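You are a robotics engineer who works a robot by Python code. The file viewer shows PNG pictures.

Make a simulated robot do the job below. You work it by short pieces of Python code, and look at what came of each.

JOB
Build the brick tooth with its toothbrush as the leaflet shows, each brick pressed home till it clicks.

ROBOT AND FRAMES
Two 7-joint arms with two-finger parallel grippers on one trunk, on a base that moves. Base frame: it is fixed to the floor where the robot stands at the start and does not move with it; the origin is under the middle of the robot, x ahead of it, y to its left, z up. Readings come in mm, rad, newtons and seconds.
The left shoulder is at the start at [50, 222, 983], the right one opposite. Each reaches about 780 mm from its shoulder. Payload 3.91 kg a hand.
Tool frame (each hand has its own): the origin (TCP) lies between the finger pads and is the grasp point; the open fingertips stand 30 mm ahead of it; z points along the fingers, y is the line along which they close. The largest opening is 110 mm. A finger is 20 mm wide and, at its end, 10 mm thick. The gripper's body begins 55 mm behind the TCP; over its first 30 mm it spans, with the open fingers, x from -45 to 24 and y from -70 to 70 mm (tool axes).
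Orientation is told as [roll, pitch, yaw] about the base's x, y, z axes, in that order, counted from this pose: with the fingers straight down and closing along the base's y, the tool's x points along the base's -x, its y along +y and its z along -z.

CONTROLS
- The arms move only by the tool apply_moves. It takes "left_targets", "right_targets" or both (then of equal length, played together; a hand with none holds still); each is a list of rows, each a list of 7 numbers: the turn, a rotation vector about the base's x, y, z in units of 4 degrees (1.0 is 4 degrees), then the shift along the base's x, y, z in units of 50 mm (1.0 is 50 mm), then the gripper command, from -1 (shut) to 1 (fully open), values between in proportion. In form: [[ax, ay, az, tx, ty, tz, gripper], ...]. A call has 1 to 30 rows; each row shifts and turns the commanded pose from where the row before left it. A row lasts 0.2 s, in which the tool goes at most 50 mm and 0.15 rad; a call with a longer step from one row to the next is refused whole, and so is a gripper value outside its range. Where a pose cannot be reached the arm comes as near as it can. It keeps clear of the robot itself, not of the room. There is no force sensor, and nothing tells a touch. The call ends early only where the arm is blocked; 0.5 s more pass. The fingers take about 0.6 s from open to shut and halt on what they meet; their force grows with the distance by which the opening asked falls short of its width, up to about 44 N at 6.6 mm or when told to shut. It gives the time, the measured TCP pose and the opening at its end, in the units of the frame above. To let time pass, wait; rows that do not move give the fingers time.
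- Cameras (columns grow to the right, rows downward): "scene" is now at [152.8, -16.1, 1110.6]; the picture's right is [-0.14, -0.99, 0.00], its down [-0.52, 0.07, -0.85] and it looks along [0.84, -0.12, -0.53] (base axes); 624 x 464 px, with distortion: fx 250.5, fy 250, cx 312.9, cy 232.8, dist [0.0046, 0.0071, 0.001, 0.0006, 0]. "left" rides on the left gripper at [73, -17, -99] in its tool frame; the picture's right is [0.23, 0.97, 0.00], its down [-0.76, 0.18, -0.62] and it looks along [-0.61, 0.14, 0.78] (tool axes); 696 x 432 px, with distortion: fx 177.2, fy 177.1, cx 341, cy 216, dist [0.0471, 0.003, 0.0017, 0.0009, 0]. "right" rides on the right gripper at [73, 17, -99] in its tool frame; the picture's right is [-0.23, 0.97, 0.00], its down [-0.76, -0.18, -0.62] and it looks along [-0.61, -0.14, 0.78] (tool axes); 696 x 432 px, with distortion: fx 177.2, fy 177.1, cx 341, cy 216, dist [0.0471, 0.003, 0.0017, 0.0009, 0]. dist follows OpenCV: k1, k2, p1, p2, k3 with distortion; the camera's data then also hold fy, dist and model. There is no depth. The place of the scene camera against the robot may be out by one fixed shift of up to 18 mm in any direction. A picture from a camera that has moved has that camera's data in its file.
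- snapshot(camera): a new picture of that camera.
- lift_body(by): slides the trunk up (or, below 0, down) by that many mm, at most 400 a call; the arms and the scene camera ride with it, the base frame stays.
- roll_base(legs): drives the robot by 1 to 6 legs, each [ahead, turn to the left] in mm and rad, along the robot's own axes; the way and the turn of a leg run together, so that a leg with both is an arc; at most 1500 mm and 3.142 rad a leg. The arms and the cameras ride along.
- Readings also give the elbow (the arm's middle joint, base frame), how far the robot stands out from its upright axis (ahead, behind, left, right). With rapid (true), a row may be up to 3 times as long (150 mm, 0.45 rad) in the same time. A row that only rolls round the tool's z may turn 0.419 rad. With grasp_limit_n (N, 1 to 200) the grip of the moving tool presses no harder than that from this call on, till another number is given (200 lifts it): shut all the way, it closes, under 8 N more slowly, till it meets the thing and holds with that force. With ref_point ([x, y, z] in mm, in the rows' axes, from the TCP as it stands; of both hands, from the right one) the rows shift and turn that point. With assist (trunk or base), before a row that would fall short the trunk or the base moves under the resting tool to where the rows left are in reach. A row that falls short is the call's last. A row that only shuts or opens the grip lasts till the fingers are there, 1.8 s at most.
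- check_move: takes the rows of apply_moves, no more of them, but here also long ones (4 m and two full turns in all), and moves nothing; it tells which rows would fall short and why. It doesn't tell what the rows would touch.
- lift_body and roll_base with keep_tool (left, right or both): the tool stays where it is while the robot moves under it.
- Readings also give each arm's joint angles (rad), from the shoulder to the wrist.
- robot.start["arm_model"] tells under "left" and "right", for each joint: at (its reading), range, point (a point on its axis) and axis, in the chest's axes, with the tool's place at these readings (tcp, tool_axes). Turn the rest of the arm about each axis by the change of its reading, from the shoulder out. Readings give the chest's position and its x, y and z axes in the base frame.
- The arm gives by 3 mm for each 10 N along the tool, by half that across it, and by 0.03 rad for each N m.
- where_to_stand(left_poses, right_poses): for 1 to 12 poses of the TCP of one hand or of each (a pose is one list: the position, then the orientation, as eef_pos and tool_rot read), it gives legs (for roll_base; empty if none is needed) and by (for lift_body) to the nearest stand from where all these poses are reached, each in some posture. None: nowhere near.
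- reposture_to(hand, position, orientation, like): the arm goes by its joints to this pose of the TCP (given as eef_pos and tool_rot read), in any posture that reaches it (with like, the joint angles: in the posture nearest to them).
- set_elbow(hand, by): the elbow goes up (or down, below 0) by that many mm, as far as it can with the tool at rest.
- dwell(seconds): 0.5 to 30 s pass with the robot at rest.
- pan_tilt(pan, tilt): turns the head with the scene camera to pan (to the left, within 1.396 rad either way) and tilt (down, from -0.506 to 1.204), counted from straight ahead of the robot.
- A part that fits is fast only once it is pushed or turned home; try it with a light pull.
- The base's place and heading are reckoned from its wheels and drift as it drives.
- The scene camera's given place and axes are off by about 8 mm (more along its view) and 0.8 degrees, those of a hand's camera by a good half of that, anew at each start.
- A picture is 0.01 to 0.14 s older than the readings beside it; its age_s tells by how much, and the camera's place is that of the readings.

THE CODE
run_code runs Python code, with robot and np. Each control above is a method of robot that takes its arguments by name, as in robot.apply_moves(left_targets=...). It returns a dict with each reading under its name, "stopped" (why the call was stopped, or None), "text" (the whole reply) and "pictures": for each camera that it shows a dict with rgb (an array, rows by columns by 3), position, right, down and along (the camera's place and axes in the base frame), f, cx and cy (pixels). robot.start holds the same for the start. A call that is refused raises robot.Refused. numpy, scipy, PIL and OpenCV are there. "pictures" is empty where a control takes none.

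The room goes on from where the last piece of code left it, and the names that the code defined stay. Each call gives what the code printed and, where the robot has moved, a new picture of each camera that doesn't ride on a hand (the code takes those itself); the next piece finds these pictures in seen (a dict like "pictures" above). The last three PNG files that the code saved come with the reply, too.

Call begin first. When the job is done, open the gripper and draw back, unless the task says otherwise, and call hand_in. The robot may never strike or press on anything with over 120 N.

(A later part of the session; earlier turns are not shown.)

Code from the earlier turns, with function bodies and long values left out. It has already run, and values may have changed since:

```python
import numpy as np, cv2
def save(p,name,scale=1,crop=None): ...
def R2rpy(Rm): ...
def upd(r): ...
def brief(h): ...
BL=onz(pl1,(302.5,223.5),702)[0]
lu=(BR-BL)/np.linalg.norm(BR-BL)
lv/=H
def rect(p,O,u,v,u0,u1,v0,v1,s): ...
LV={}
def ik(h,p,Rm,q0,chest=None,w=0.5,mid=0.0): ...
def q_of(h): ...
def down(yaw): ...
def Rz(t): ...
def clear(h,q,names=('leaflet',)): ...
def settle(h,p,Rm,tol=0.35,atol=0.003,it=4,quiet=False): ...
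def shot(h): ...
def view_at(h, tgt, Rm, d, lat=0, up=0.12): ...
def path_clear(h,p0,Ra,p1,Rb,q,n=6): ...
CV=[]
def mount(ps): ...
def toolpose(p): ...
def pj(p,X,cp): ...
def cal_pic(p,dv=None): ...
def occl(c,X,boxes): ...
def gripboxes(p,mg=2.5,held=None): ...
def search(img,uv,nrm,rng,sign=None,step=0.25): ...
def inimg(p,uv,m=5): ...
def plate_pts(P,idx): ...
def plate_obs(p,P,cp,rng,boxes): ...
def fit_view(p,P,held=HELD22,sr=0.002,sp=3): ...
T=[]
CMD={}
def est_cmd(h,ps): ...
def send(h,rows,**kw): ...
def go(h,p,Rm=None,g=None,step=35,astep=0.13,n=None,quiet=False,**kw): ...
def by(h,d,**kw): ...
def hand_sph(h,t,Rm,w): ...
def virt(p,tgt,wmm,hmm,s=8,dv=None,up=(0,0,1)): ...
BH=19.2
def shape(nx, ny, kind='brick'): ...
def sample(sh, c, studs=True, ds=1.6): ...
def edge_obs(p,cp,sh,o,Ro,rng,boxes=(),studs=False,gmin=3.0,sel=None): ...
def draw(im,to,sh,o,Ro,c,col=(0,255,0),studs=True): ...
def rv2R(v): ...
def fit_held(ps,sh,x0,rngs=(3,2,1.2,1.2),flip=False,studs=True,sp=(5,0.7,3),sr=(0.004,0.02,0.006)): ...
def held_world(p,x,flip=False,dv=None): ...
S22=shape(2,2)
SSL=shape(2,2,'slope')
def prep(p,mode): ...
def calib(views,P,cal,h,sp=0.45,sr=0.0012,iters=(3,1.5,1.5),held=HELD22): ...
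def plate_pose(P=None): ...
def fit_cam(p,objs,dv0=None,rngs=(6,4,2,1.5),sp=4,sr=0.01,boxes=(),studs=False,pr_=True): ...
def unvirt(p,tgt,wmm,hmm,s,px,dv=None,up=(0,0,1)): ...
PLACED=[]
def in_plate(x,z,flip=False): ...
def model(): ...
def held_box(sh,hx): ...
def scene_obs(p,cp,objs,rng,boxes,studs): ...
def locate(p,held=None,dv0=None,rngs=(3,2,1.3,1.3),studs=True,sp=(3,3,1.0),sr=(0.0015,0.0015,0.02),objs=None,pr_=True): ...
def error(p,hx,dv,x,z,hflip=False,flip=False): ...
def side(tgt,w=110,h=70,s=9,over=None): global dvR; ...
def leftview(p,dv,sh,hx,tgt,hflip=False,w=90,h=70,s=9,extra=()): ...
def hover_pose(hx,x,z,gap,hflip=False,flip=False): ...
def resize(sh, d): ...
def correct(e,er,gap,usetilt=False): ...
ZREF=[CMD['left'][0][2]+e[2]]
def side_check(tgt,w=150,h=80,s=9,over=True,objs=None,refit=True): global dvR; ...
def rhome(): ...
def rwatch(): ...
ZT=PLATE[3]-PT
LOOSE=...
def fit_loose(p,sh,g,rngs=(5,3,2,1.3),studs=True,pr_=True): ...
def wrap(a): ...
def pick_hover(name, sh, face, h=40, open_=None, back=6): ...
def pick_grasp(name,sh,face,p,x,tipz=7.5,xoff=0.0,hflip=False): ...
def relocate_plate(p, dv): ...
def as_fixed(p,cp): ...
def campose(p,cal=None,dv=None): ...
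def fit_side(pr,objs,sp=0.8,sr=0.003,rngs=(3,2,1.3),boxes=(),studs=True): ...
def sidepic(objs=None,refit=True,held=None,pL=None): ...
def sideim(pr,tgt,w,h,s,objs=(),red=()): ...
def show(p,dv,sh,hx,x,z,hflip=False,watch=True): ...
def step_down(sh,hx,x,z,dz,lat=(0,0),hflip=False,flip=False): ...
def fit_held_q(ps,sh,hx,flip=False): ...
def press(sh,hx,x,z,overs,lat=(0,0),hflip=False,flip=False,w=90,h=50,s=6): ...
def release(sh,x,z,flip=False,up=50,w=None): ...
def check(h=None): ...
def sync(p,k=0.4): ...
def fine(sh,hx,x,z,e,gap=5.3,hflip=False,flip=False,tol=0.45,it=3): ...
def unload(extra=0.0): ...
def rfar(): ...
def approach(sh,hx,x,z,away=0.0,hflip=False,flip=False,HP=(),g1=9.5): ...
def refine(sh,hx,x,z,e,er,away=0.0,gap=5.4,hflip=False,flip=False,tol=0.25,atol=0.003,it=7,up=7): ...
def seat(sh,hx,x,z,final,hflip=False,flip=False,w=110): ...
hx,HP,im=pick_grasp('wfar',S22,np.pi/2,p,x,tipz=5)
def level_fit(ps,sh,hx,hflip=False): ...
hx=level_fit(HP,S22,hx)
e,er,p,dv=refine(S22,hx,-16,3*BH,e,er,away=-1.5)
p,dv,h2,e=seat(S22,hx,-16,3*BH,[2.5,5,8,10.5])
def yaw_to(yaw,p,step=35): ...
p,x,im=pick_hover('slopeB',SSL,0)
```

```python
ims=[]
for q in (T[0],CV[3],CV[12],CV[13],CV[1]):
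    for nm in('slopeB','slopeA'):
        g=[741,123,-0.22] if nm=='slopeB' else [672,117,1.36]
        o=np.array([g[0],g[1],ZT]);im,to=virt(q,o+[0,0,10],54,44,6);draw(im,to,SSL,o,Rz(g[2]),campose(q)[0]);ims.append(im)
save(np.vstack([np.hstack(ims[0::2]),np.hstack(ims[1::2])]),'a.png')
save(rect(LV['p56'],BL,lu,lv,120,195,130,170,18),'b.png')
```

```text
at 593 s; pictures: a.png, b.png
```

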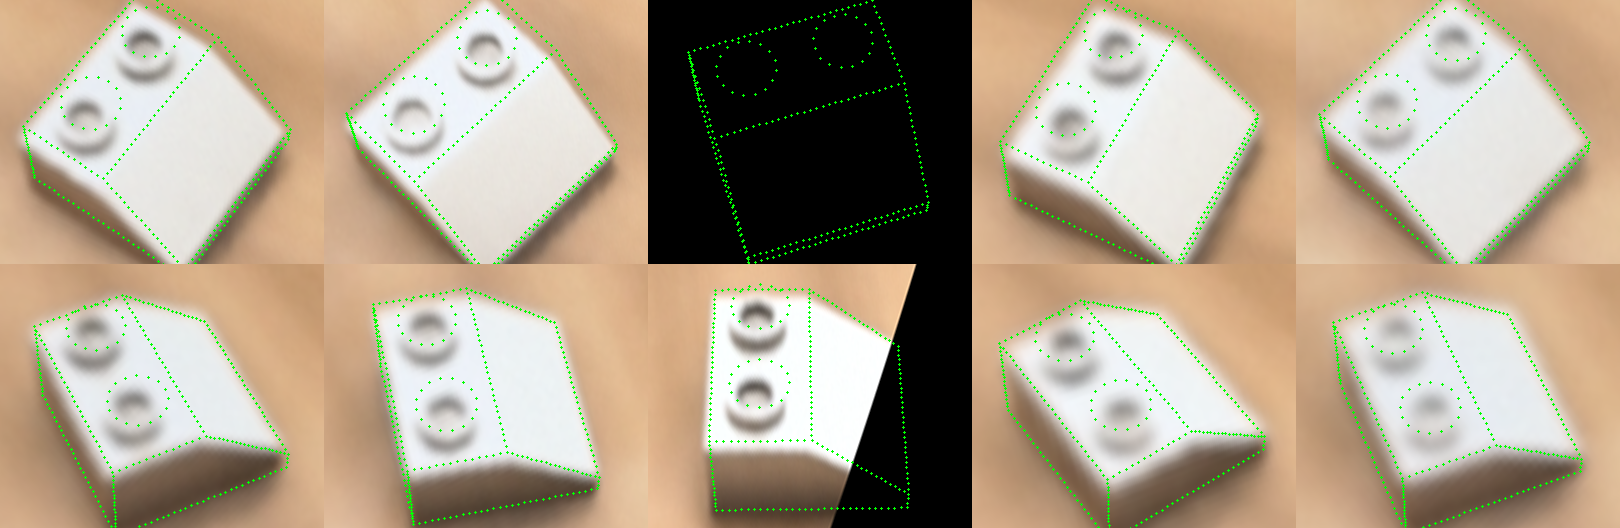

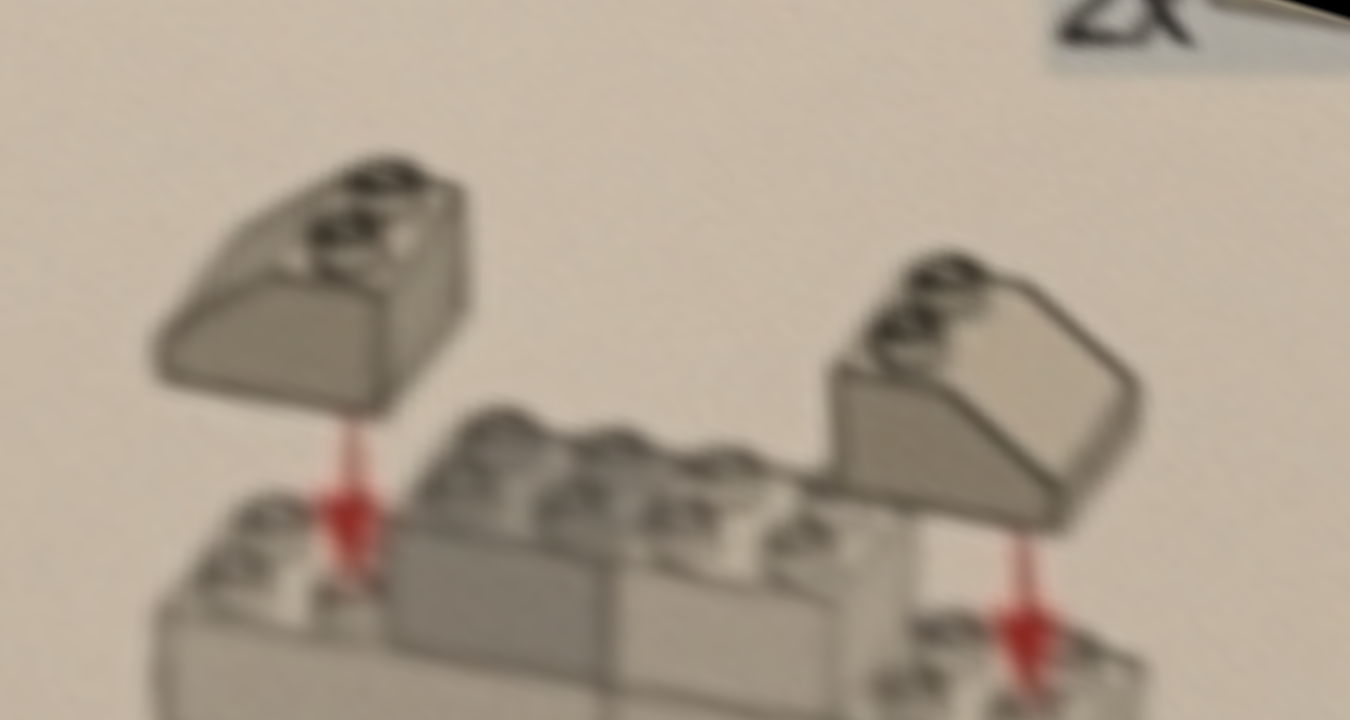

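```python
def slope_shape(lip,crest=0.0):
    sh=shape(2,2,'slope');a=15.8;b=15.8;h=BH
    prof=[(-a,0),(a,0),(a,lip),(crest,h),(-a,h)];n=5;V=np.array([(x,s*b,z) for s in(-1,1) for x,z in prof],float);fn=[]
    for i in range(n):
        d=np.array(prof[(i+1)%n])-prof[i];d=d/np.linalg.norm(d);fn.append(np.array([d[1],0,-d[0]]))
    E=[]
    for i in range(n):
        j=(i+1)%n
        for k,s in enumerate((-1,1)): E.append((V[k*n+i],V[k*n+j],fn[i],np.array([0,s,0.])))
        E.append((V[i],V[n+i],fn[i-1],fn[i]))
    sh.update(E=E,a=a,b=b);return sh
pS=p
for lip in (4,5,6,7,8):
    sh=slope_shape(lip);print('lip',lip)
    for q,g in ((pS,[741,122,-0.22]),(T[0],[741,122,-0.22]),(CV[13],[741,122,-0.22]),(T[0],[672,117,1.36]),(CV[3],[672,117,1.36])):
        fit_loose(q,sh,g,rngs=(3,2,1.3,1.3))
```

```text
lip 4
loose [739.44 121.27 695.82] -0.2197 n 80 rms 0.23
loose [740.39 121.67 698.72] -0.1913 n 117 rms 0.4
loose [741.79 121.93 698.87] -0.1932 n 115 rms 0.36
loose [673.98 115.01 703.66] 1.3265 n 114 rms 0.49
loose [673.06 117.13 700.35] 1.3592 n 95 rms 0.35
lip 5
loose [740.45 121.47 697.62] -0.2176 n 82 rms 0.23
loose [740.45 121.52 698.86] -0.1974 n 126 rms 0.3
loose [741.83 121.78 698.94] -0.1979 n 116 rms 0.3
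loose [672.83 115.65 701.86] 1.3321 n 117 rms 0.43
loose [672.89 117.04 699.95] 1.3533 n 99 rms 0.29
lip 6
loose [741.37 121.67 699.26] -0.2146 n 82 rms 0.2
loose [740.57 121.31 699.06] -0.2028 n 125 rms 0.21
loose [741.88 121.6  699.03] -0.2039 n 116 rms 0.24
loose [672.33 115.93 700.77] 1.3331 n 116 rms 0.36
loose [673.1  116.69 700.26] 1.355 n 84 rms 0.18
lip 7
loose [742.03 121.79 700.36] -0.2127 n 83 rms 0.2
loose [740.63 121.15 699.12] -0.2082 n 125 rms 0.23
loose [741.92 121.44 699.06] -0.208 n 117 rms 0.23
loose [672.1  116.   700.14] 1.3336 n 112 rms 0.3
loose [673.05 116.56 700.  ] 1.3502 n 85 rms 0.14
lip 8
loose [742.51 121.88 700.99] -0.2103 n 86 rms 0.23
loose [740.77 120.89 699.41] -0.2139 n 122 rms 0.24
loose [741.98 121.24 699.14] -0.2128 n 119 rms 0.25
loose [671.65 116.25 699.09] 1.3279 n 115 rms 0.34
loose [673.06 116.42 699.82] 1.346 n 85 rms 0.19
at 593 s; pictures: none, as the robot has not moved
```

```python
SSL=slope_shape(6.5)
p=shot('left');x=fit_loose(p,SSL,[741.7,121.7,-0.213],rngs=(3,2,1.3))
hx,HP,im=pick_grasp('slopeB',SSL,0,p,x,tipz=4.5,xoff=-4);save(im,'c.png')
hx=level_fit(HP,SSL,hx)
assert abs(hx[0]-4)<2.5
hx0=hx.copy()
hx,e,er=approach(SSL,hx,48,3*BH,away=1.8,HP=HP[1:])
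```

```text
loose [741.65 121.68 699.54] -0.2124 n 83 rms 0.19
loose [742.09 121.43 699.39] -0.2174 n 71 rms 0.2
brick in tool [ 4.44 -0.3  35.18] yaw err -0.006
left cmd [737.32 122.87 735.  ] err [ 0.18 -0.97 -0.8 ] [2.38 1.54 1.81] w 30.5
held [ 4.1   0.33 34.92] [-0.19 -1.35  1.61] sd [0.19 0.12 0.38] [1.98 4.19 3.5 ] n 76 rms 0.13682935796806422
held [ 4.22  0.36 34.92] [-0.07  0.39  1.2 ] sd [0.16 0.12 0.34] [1.96 3.76 3.29] n 78 rms 0.1497027785822341
held [ 4.18  0.33 34.93] [-0.01  0.    0.52] sd [0.14 0.1  0.27] [0.99 0.5  1.94] n 152 rms 0.14366163551571606
left cmd [786.41  -0.55 841.53] err [ 1.39 -0.65 -0.43] [5.04 1.91 2.3 ] w 30.5
q [ 1.34  0.88 -1.36  1.67  1.43 -1.62 -0.7 ] {'leaflet': (26, 16)}
loc dv [ 0.88  0.49 -0.78] [-2.01  2.73 -2.95] sd [0.24 0.23 0.37] n 211 rms 0.33
err [ -3.22   0.13 -24.28] [-1.02 -2.93  1.32]
held [ 4.19  0.36 34.97] [-0.25  0.44  1.97] sd [0.14 0.1  0.3 ] [1.98 3.77 3.3 ] n 230 rms 0.18075241500247488
loc dv [ 1.39  0.71 -0.38] [-1.68  0.61 -4.2 ] sd [0.23 0.14 0.33] n 187 rms 0.29
err [-1.11  0.8  -9.76] [-0.99 -2.22  5.46]
side dv [ 0.85 -0.31 -0.21] [ 2.11 -0.27  2.71] n 599 rms 0.32
at 609 s; pictures: scene, c.png, a.png, b.png
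```

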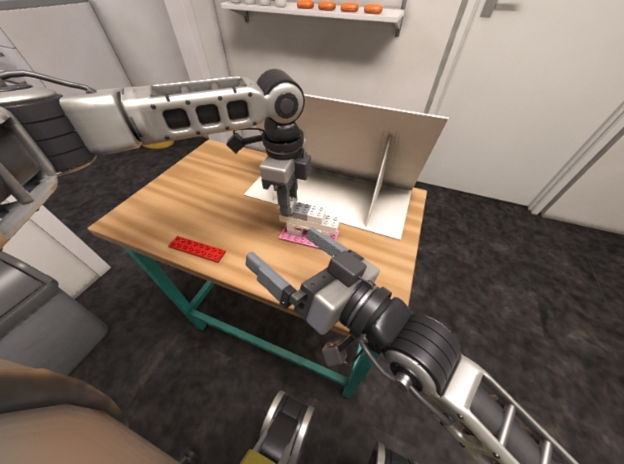

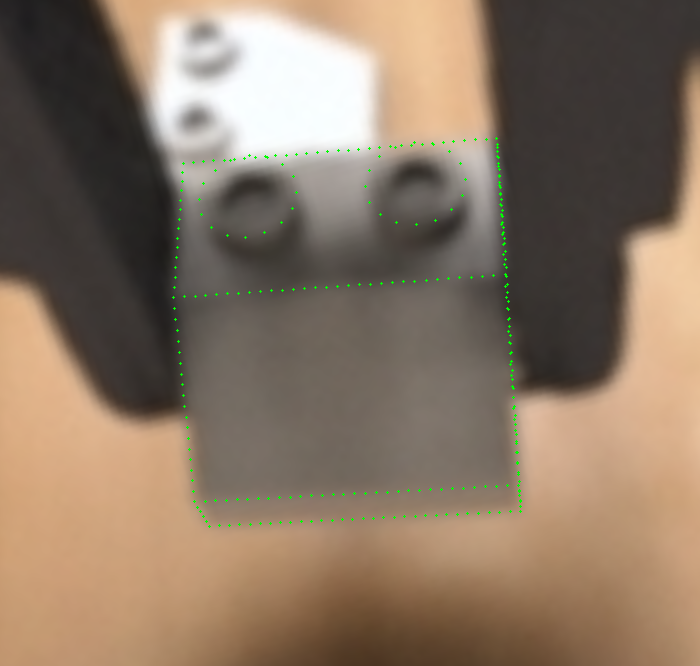

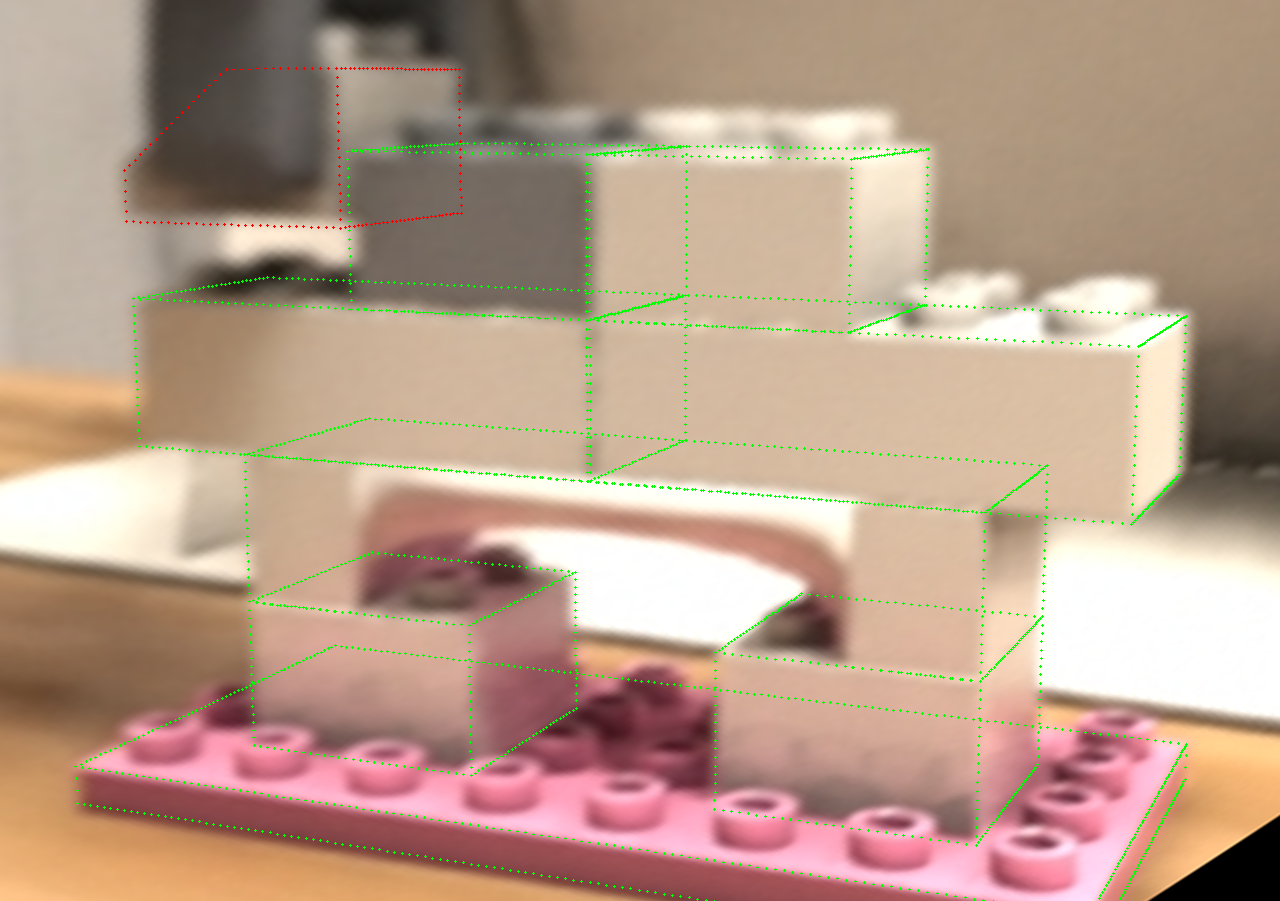

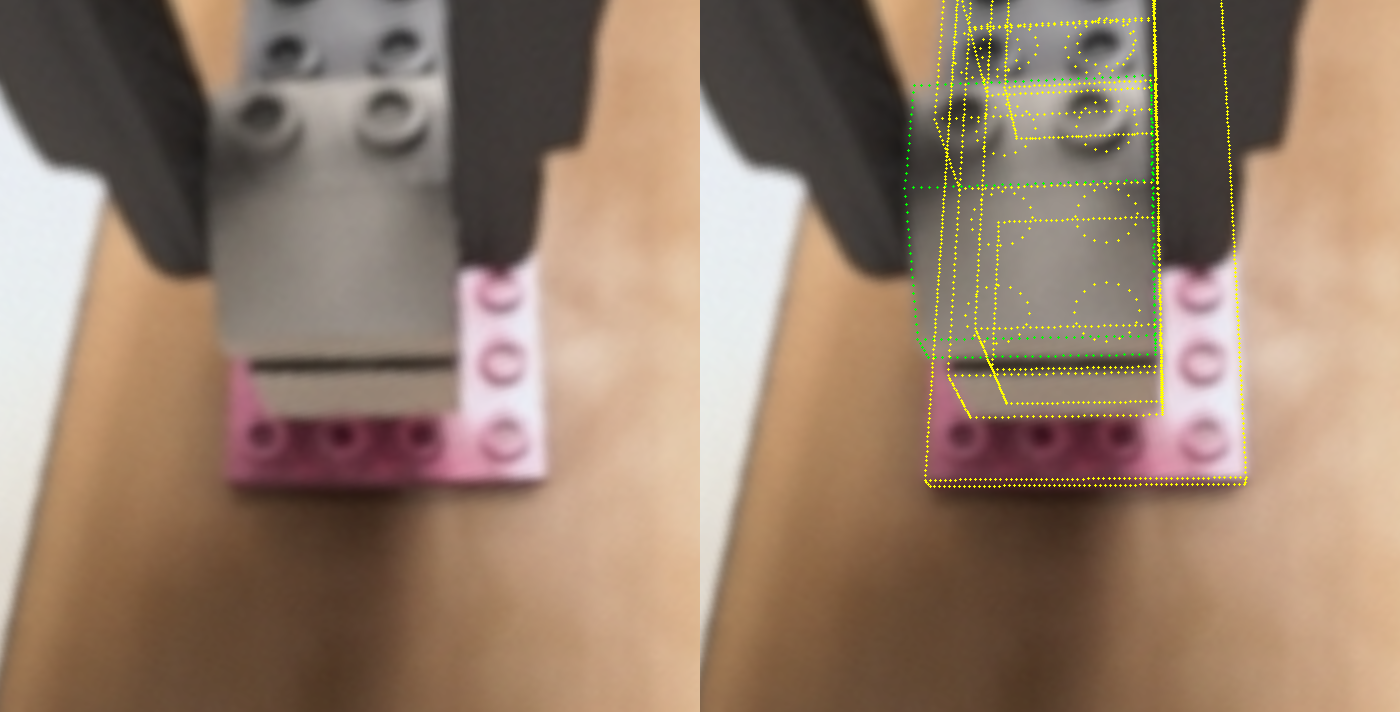

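```python
XB=0.1
e,er,p,dv=refine(SSL,hx,48,3*BH,e,er,away=1.5,it=8)
if np.abs(e[:2]-[XB,0]).max()<0.4: p,dv,h2,e=seat(SSL,hx,48,3*BH,[2.5,4.5,7,9])
```

```text
refine [ 0.48  0.22 -5.52] [-2.48 -2.19  0.47] dv [ 2.47  0.59 -1.16]
refine [-0.1  -0.55 -4.56] [-3.45 -2.02  3.63] dv [ 0.82 -0.33 -0.38]
refine [-0.2  -0.14 -5.87] [5.74 3.23 1.76] dv [ 0.41  0.53 -0.37]
refine [ 0.67  0.39 -5.45] [-1.44  0.24 -0.15] dv [ 1.18  0.06 -1.12]
refine [-0.46 -0.46 -5.61] [-0.62  2.28  0.13] dv [0.69 0.43 0.03]
refine [-0.05  0.   -5.92] [-1.51  1.67  3.48] dv [ 0.55 -0.31  0.48]
side dv [ 0.82  0.17 -0.67] [ 0.97 -0.39  1.72] n 573 rms 0.28
cmd below seat -3.5 gap 4.19 F~2 lat [-0.31 -0.07] rot [-0.7   1.6  -1.21] slip [ 2.2  -0.54 -3.02] -81 dv [ 1.27  0.73 -0.1 ] w 30.5
cmd below seat -1.5 gap 3.92 F~8 lat [-0.33 -0.01] rot [-1.77 -0.75  0.35] slip [ 2.21 -0.5  -3.05] -85 dv [ 1.28  0.68 -0.36] w 30.5
cmd below seat 0.5 gap 3.88 F~15 lat [-0.22  0.13] rot [-2.78 -1.63  3.28] slip [ 2.28 -0.55 -3.26] -83 dv [ 1.02  0.26 -0.08] w 30.5
NOT ENTERED
at 635 s; pictures: scene, a.png
```

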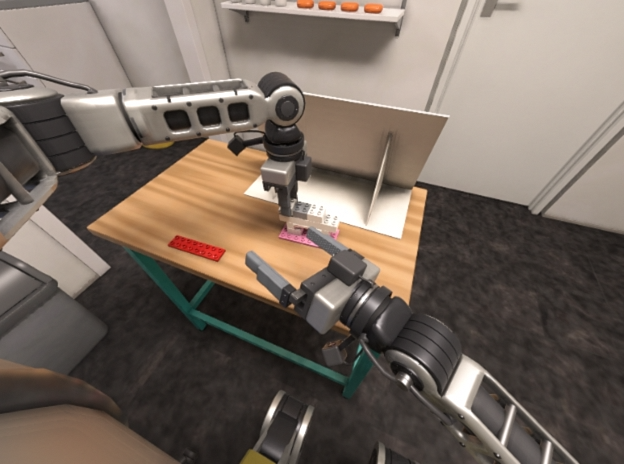

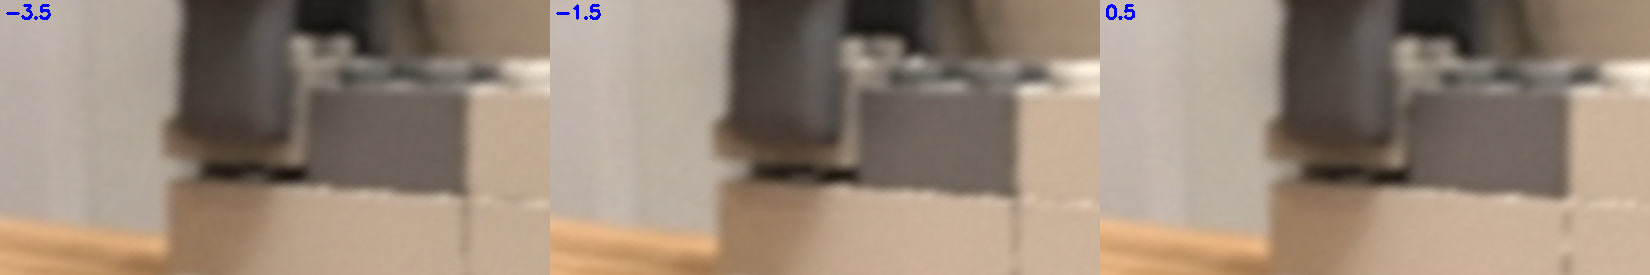

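```python
go('left',[*CMD['left'][0][:2],ZREF[0]+5.3],step=2,quiet=True)
p=shot('left');dv=locate(p,held_box(SSL,hx),sr=(0.002,0.002,0.02));e,er=error(p,hx,dv,48,3*BH);print(e,er*1000)
hw=held_world(p,hx,False,dv)
pr=sidepic(held=held_box(SSL,hx),pL=p)
a=sideim(pr,in_plate(42,3*BH+6)[0],64,52,12);b=sideim(pr,in_plate(42,3*BH+6)[0],64,52,12,model()[4:],[(SSL,)+hw]);save(np.hstack([a,b]),'a.png')
im,to=virt(p,in_plate(48,3*BH+10)[0],56,76,13,dv=dv,up=(-1,0,0));c=campose(p,dv=dv)[0];im2=im.copy();draw(im2,to,SSL,*hw,c)
for i in(5,6): draw(im2,to,*model()[i],c,col=(255,255,0),studs=i==6)
save(np.hstack([im,im2]),'b.png')
```

```text
loc dv [0.95 0.54 0.36] [ -1.65  -0.17 -10.8 ] sd [0.22 0.17 0.34] n 170 rms 0.29
[-0.24 -0.2  -4.27] [-1.09  2.63 -0.99]
side dv [ 1.13  0.16 -0.56] [ 0.89 -0.37  1.86] n 572 rms 0.28
at 637 s; pictures: scene, a.png, b.png
```

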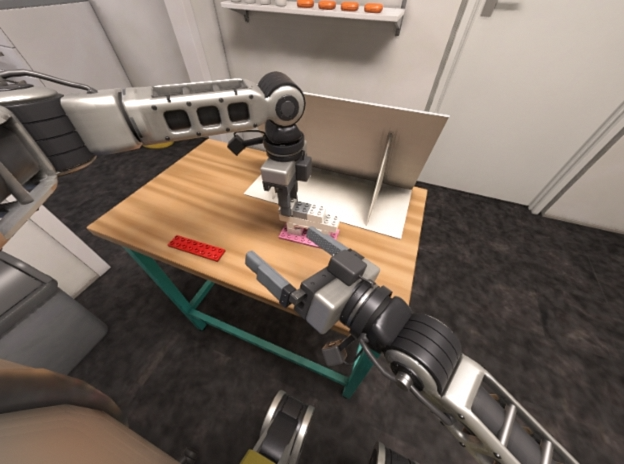

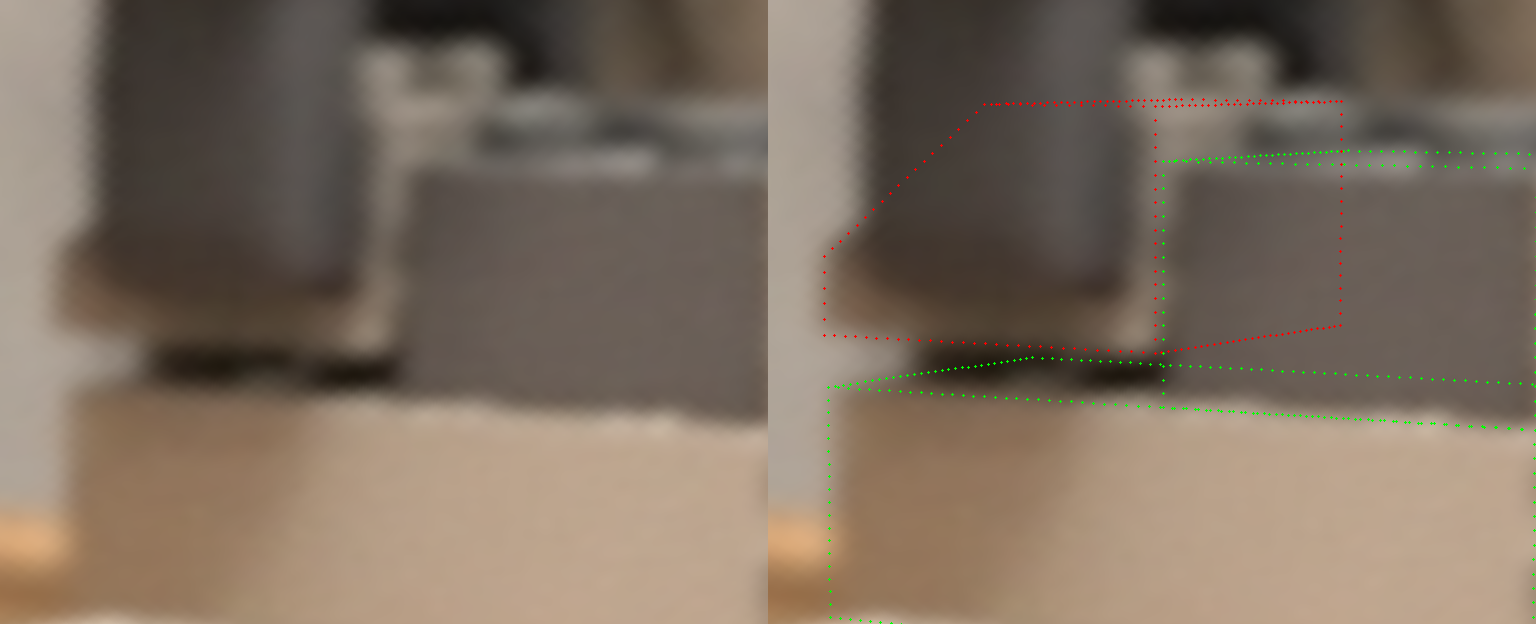

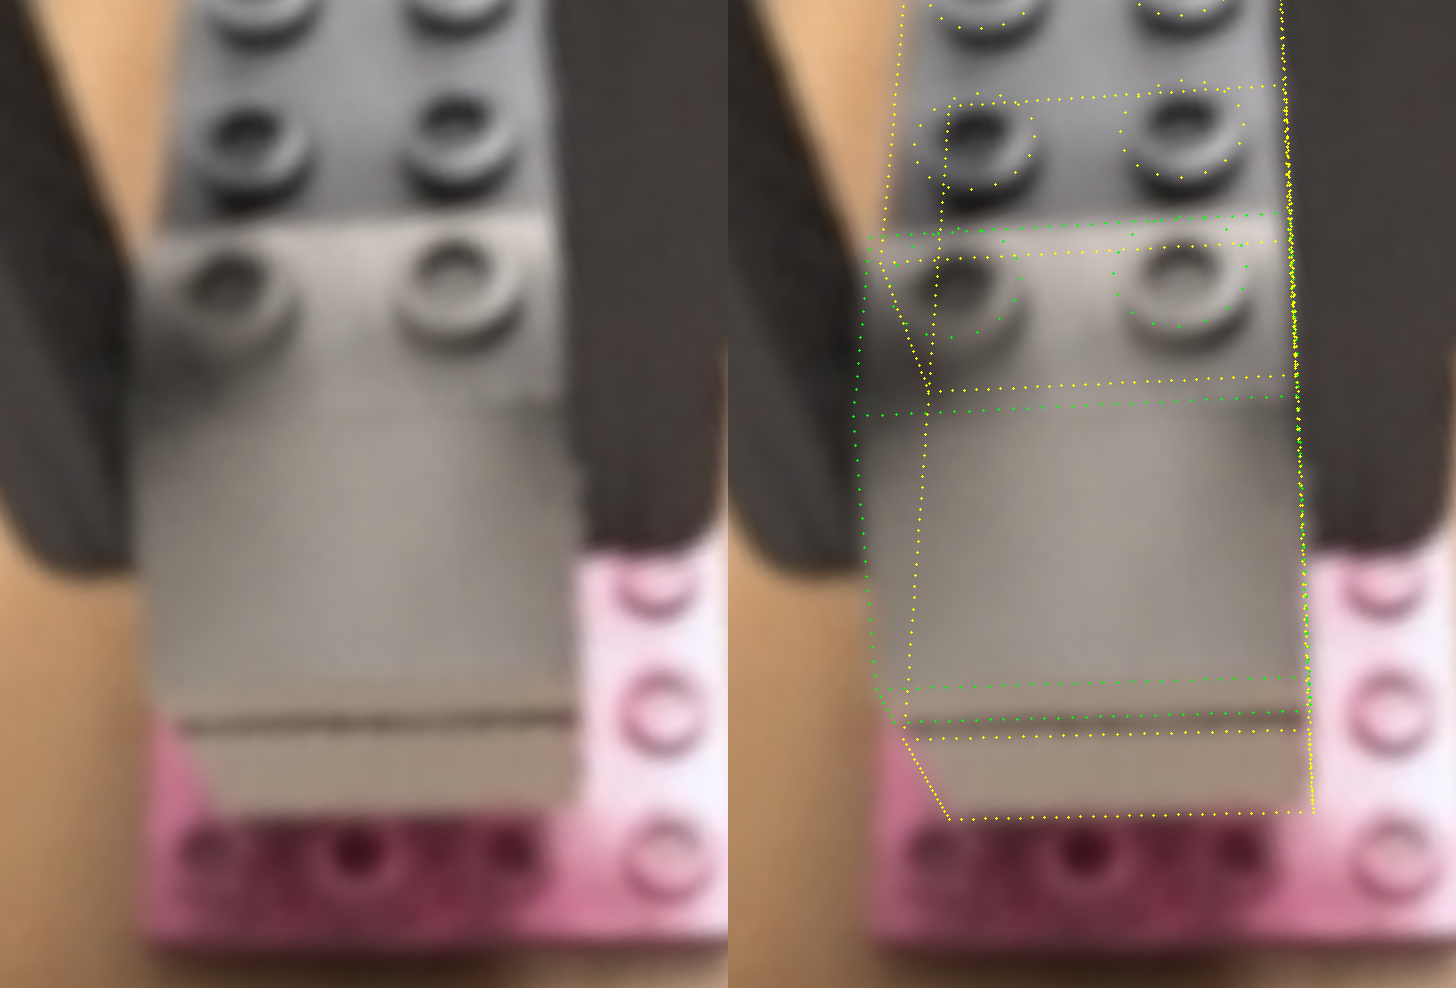

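```python
XB=0.5
e,er,p,dv=refine(SSL,hx,48,3*BH,e,er,away=1.2,it=8,tol=0.3)
if np.abs(e[:2]-[XB,0]).max()<0.45: p,dv,h2,e=seat(SSL,hx,48,3*BH,[2.5,4.5,7,9])
```

```text
refine [ 0.48  0.2  -4.86] [-1.28 -0.39  4.38] dv [ 0.99 -0.01  0.11]
side dv [ 1.57  0.04 -0.72] [ 1.42 -0.01 -0.27] n 575 rms 0.28
cmd below seat -3.5 gap 3.71 F~1 lat [0.52 0.3 ] rot [-0.39  0.53  8.96] slip [ 2.76 -0.7  -3.27] -61 dv [1.5  0.05 0.05] w 30.5
cmd below seat -1.5 gap 3.51 F~7 lat [0.48 0.28] rot [0.24 0.59 9.21] slip [ 3.16 -1.05 -4.1 ] -23 dv [1.53 0.07 0.14] w 30.5
cmd below seat 0.5 gap 3.18 F~12 lat [0.47 0.24] rot [1.61 1.78 6.96] slip [ 2.34 -0.58 -2.78] -77 dv [ 0.86 -0.38 -0.31] w 30.5
side dv [ 1.53  0.28 -0.36] [ 1.72 -0.57 -1.57] n 560 rms 0.29
cmd below seat 2.5 gap 3.23 F~19 lat [0.43 0.33] rot [ 2.38  2.18 10.89] slip [ 2.32 -0.63 -2.97] -79 dv [ 0.9  -0.38  0.05] w 30.5
cmd below seat 4.5 gap 1.16 F~19 lat [0.36 0.17] rot [3.34 2.44 5.93] slip [ 2.28 -0.85 -4.01] -96 dv [ 1.31  0.19 -0.15] w 30.5
cmd below seat 7.0 gap 0.42 F~25 lat [0.38 0.2 ] rot [2.22 2.41 6.18] slip [-0.23  0.21  0.63] 11 dv [1.52 0.39 0.69] w 30.5
cmd below seat 9.0 gap 0.20 F~31 lat [0.42 0.25] rot [1.5  0.93 7.72] slip [-0.29  0.2   0.68] 6 dv [1.56 0.37 0.52] w 30.5
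at 654 s; pictures: scene, a.png
```

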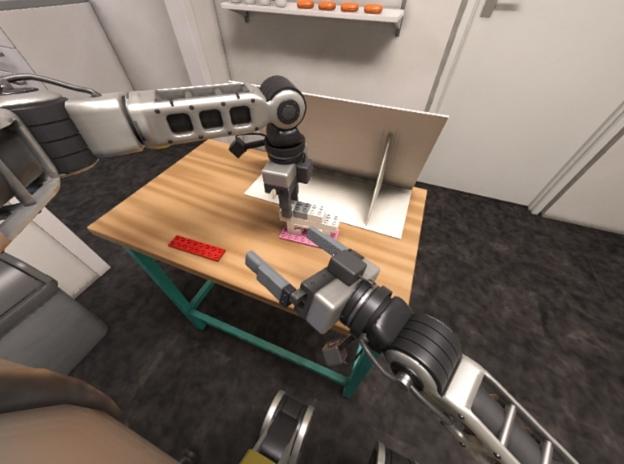

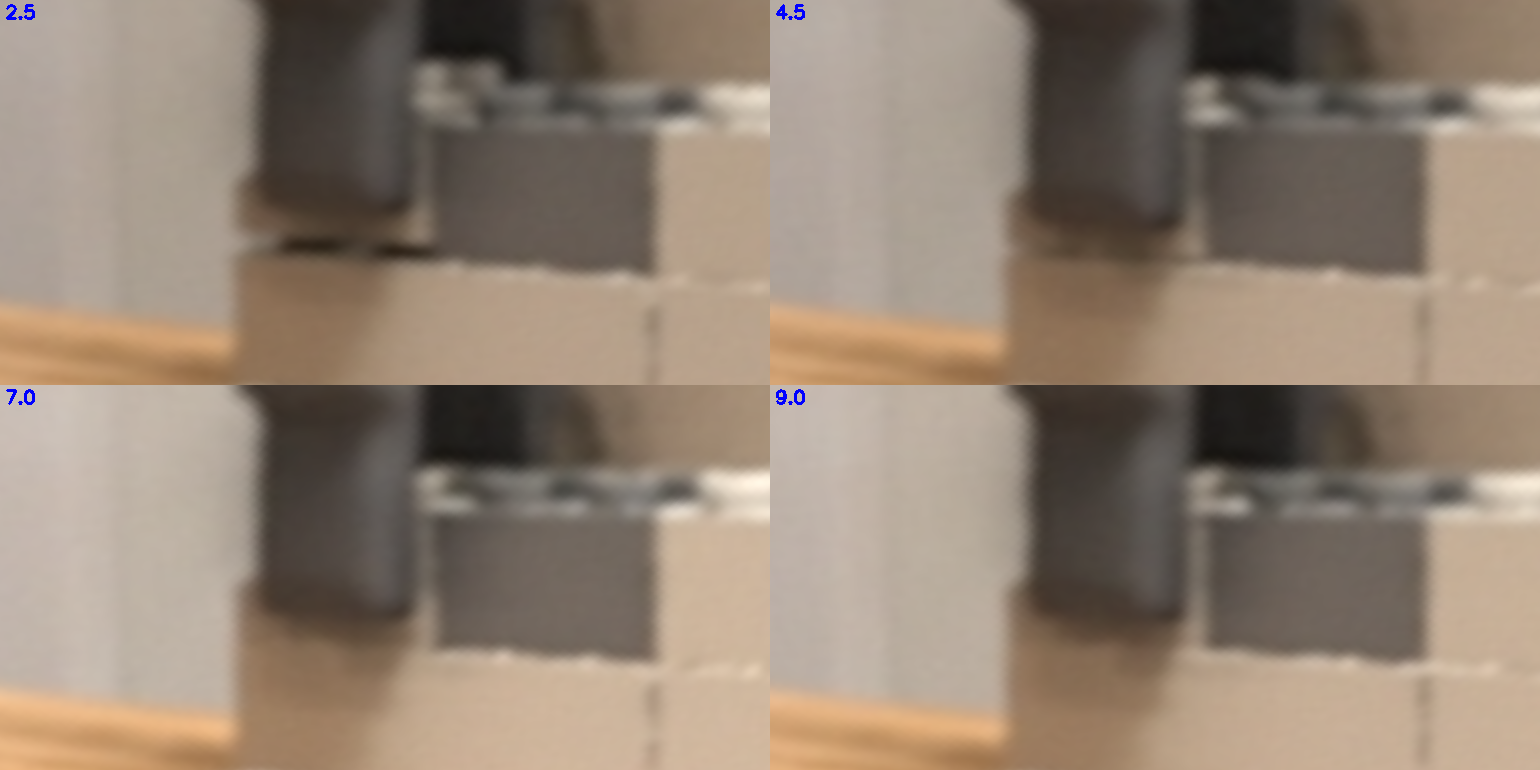

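```python
unload(0.2);release(SSL,48,3*BH);p,pr=check()
rhome();rfar()
LOOSE['slopeA']=[672.7,116.3,1.345]
q=q_of('left').copy();q[6]=-2.2
for zz in(735,870):
    q,e_=ik('left',[672,116,zz],down(1.345),q,mid=1);print(q,e_,clear('left',q))
go('left',[CMD['left'][0][0],30,870],quiet=True)
go('left',[720,116,870],down(-4.0),quiet=True)
p,x,im=pick_hover('slopeA',SSL,np.pi);save(im,'b.png');print(sync(p,0.3))
```

```text
loc dv [ 2.1  -0.02 -0.33] [-5.82  0.62 -7.69] sd [0.18 0.19 0.3 ] n 403 rms 0.32
plate now [738.69  -0.26] -0.0127
side dv [-0.73  0.11 -0.56] [ 0.78 -0.57  2.64] n 596 rms 0.32
[ 1.22  0.68 -1.63  1.96  1.21 -1.42 -1.93] 0.0015797530340364008 {'leaflet': (97, 15)}
[ 1.63  0.71 -1.64  2.07  1.6  -1.53 -1.88] 0.0020568239230319856 {'leaflet': (124, 15)}
left cmd [672.7 116.3 870. ] err [-0.8 -0.4 -2.9] [-4.26 -5.18  2.01] w 53.5
loose [672.85 114.94 700.28] 1.3532 n 130 rms 0.24
q [ 1.25  0.7  -1.53  2.02  1.27 -1.52 -1.92] {'leaflet': (105, 15)}
(array([ 0.17, -1.09, -3.79]), array([-0.46, -1.61,  0.72]))
at 668 s; pictures: scene, a.png, c.png, b.png
```

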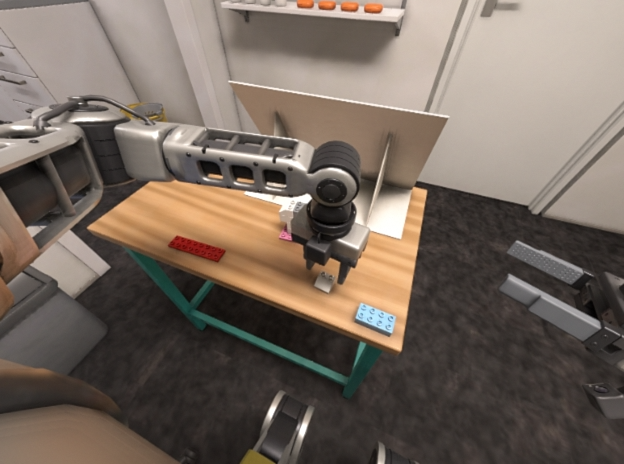

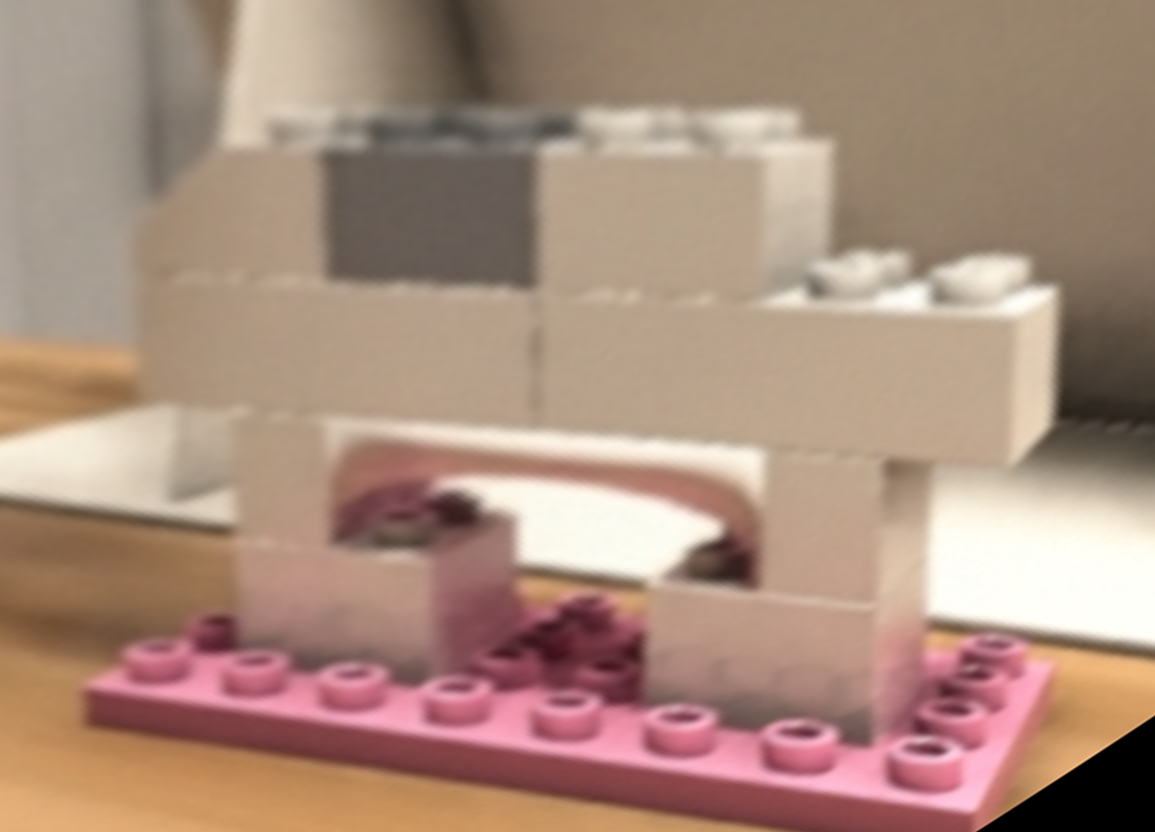

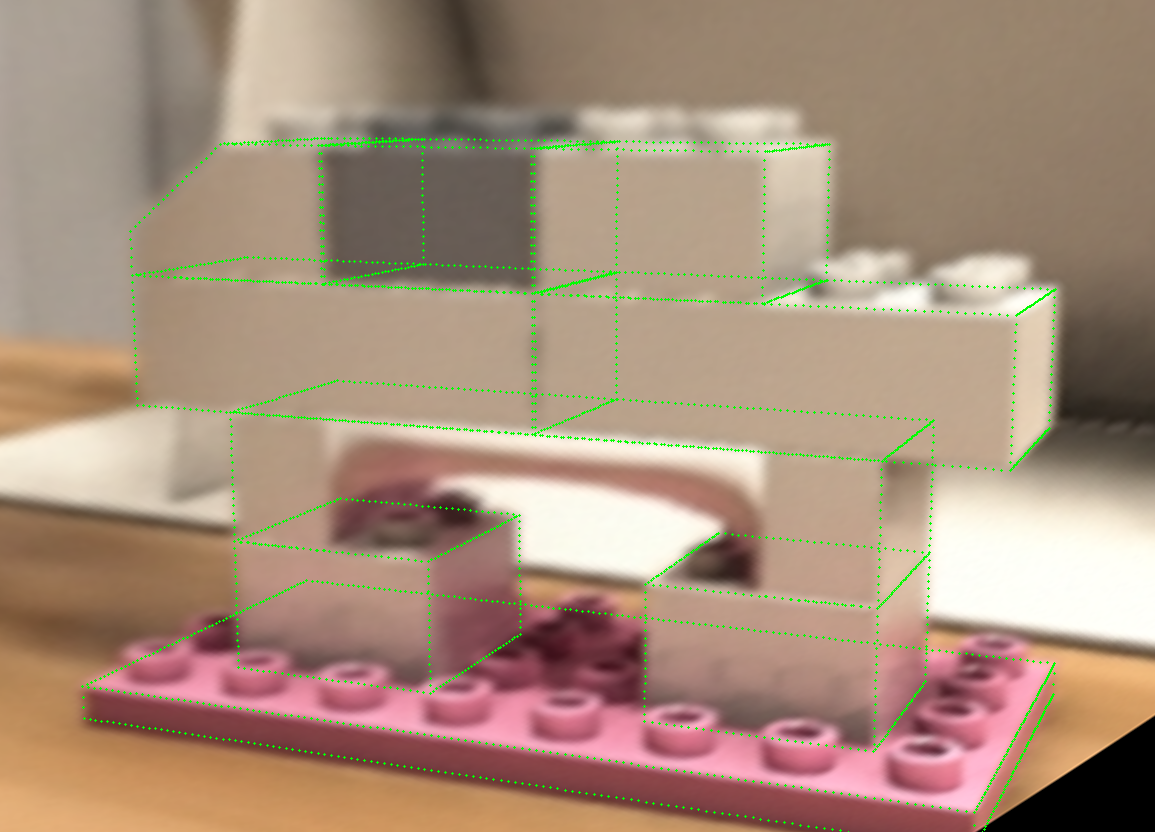

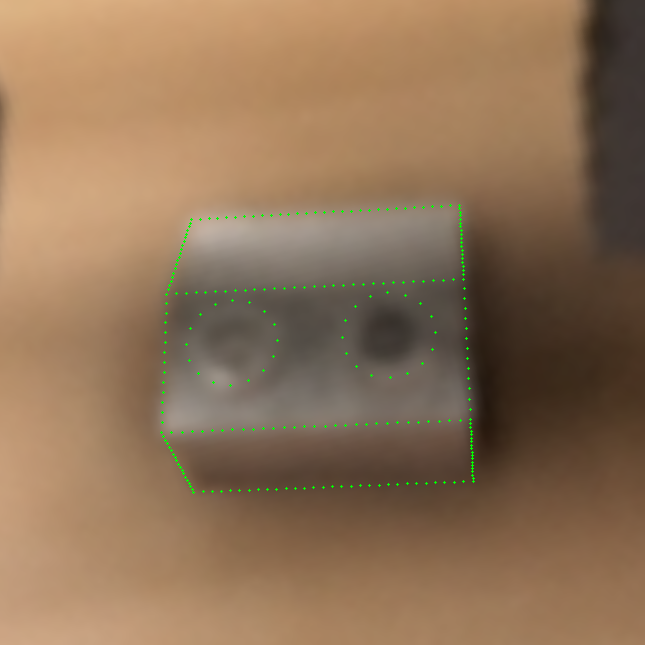

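```python
for d in ((0,0,3),(0,0,-3),(0,0,-3)):
    by('left',d,quiet=True);p=shot('left');print(sync(p,0.5))
x=fit_loose(p,SSL,LOOSE['slopeA'],rngs=(3,2,1.3))
hx,HP,im=pick_grasp('slopeA',SSL,np.pi,p,x,tipz=4.5,xoff=4,hflip=True);save(im,'c.png')
hx=level_fit(HP,SSL,hx,True)
assert abs(hx[0]+4)<2.5
hx0=hx.copy()
go('left',[CMD['left'][0][0],CMD['left'][0][1],860],quiet=True)
go('left',[690,70,860],down(-3.6),quiet=True)
hx,e,er=approach(SSL,hx,-48,3*BH,away=-1.8,hflip=True,flip=True,HP=HP)
```

```text
(array([-0.11, -0.15, -1.13]), array([-0.79, -0.92, -0.88]))
(array([ 0.27, -0.13,  0.01]), array([ 0.8 , -0.16,  0.34]))
(array([-0.28, -0.06, -0.93]), array([-0.11, -0.29, -0.92]))
loose [672.51 115.66 700.49] 1.3484 n 130 rms 0.2
loose [673.12 115.79 700.28] 1.3492 n 81 rms 0.24
brick in tool [-3.68 -0.32 33.46] yaw err -0.0048
left cmd [672.06 111.72 735.  ] err [-0.16  0.58 -1.1 ] [ 0.76 -1.19  4.63] w 30.2
held [-4.7   0.2  34.72] [-0.18 -5.7   0.63] sd [0.35 0.2  0.49] [1.98 4.44 3.64] n 68 rms 0.13671253577446657
held [-4.59 -0.   34.94] [ 0.07 -3.22  0.72] sd [0.25 0.22 0.41] [1.97 3.03 3.36] n 66 rms 0.22465121390081816
held [-4.54  0.17 34.82] [-0.02 -0.1   0.01] sd [0.19 0.13 0.31] [0.99 0.51 1.91] n 133 rms 0.18436364696402285
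left cmd [693.43   0.49 860.  ] err [-0.73 -0.79 -0.4 ] [ 4.97 -2.07 -3.87] w 30.2
q [ 1.39  0.63 -1.35  1.6   1.43 -1.69 -0.51] {'leaflet': (22, 16)}
loc dv [-0.1   0.65 -0.3 ] [-4.4   0.12 -0.89] sd [0.09 0.12 0.2 ] n 372 rms 0.24
err [  2.32   0.05 -25.97] [ 1.78  1.13 -4.96]
held [-4.56  0.1  34.6 ] [-0.34 -6.37  1.88] sd [0.23 0.16 0.35] [1.99 3.42 3.67] n 265 rms 0.24784455431881802
loc dv [-0.44  0.36  0.19] [-6.79  0.43 -0.25] sd [0.07 0.1  0.19] n 367 rms 0.25
err [ 2.05  0.17 -9.66] [ 3.4  -5.25  5.99]
side dv [-0.64  1.31 -0.46] [-0.2   0.28  1.1 ] n 577 rms 0.27
at 688 s; pictures: scene, c.png, a.png, b.png
```

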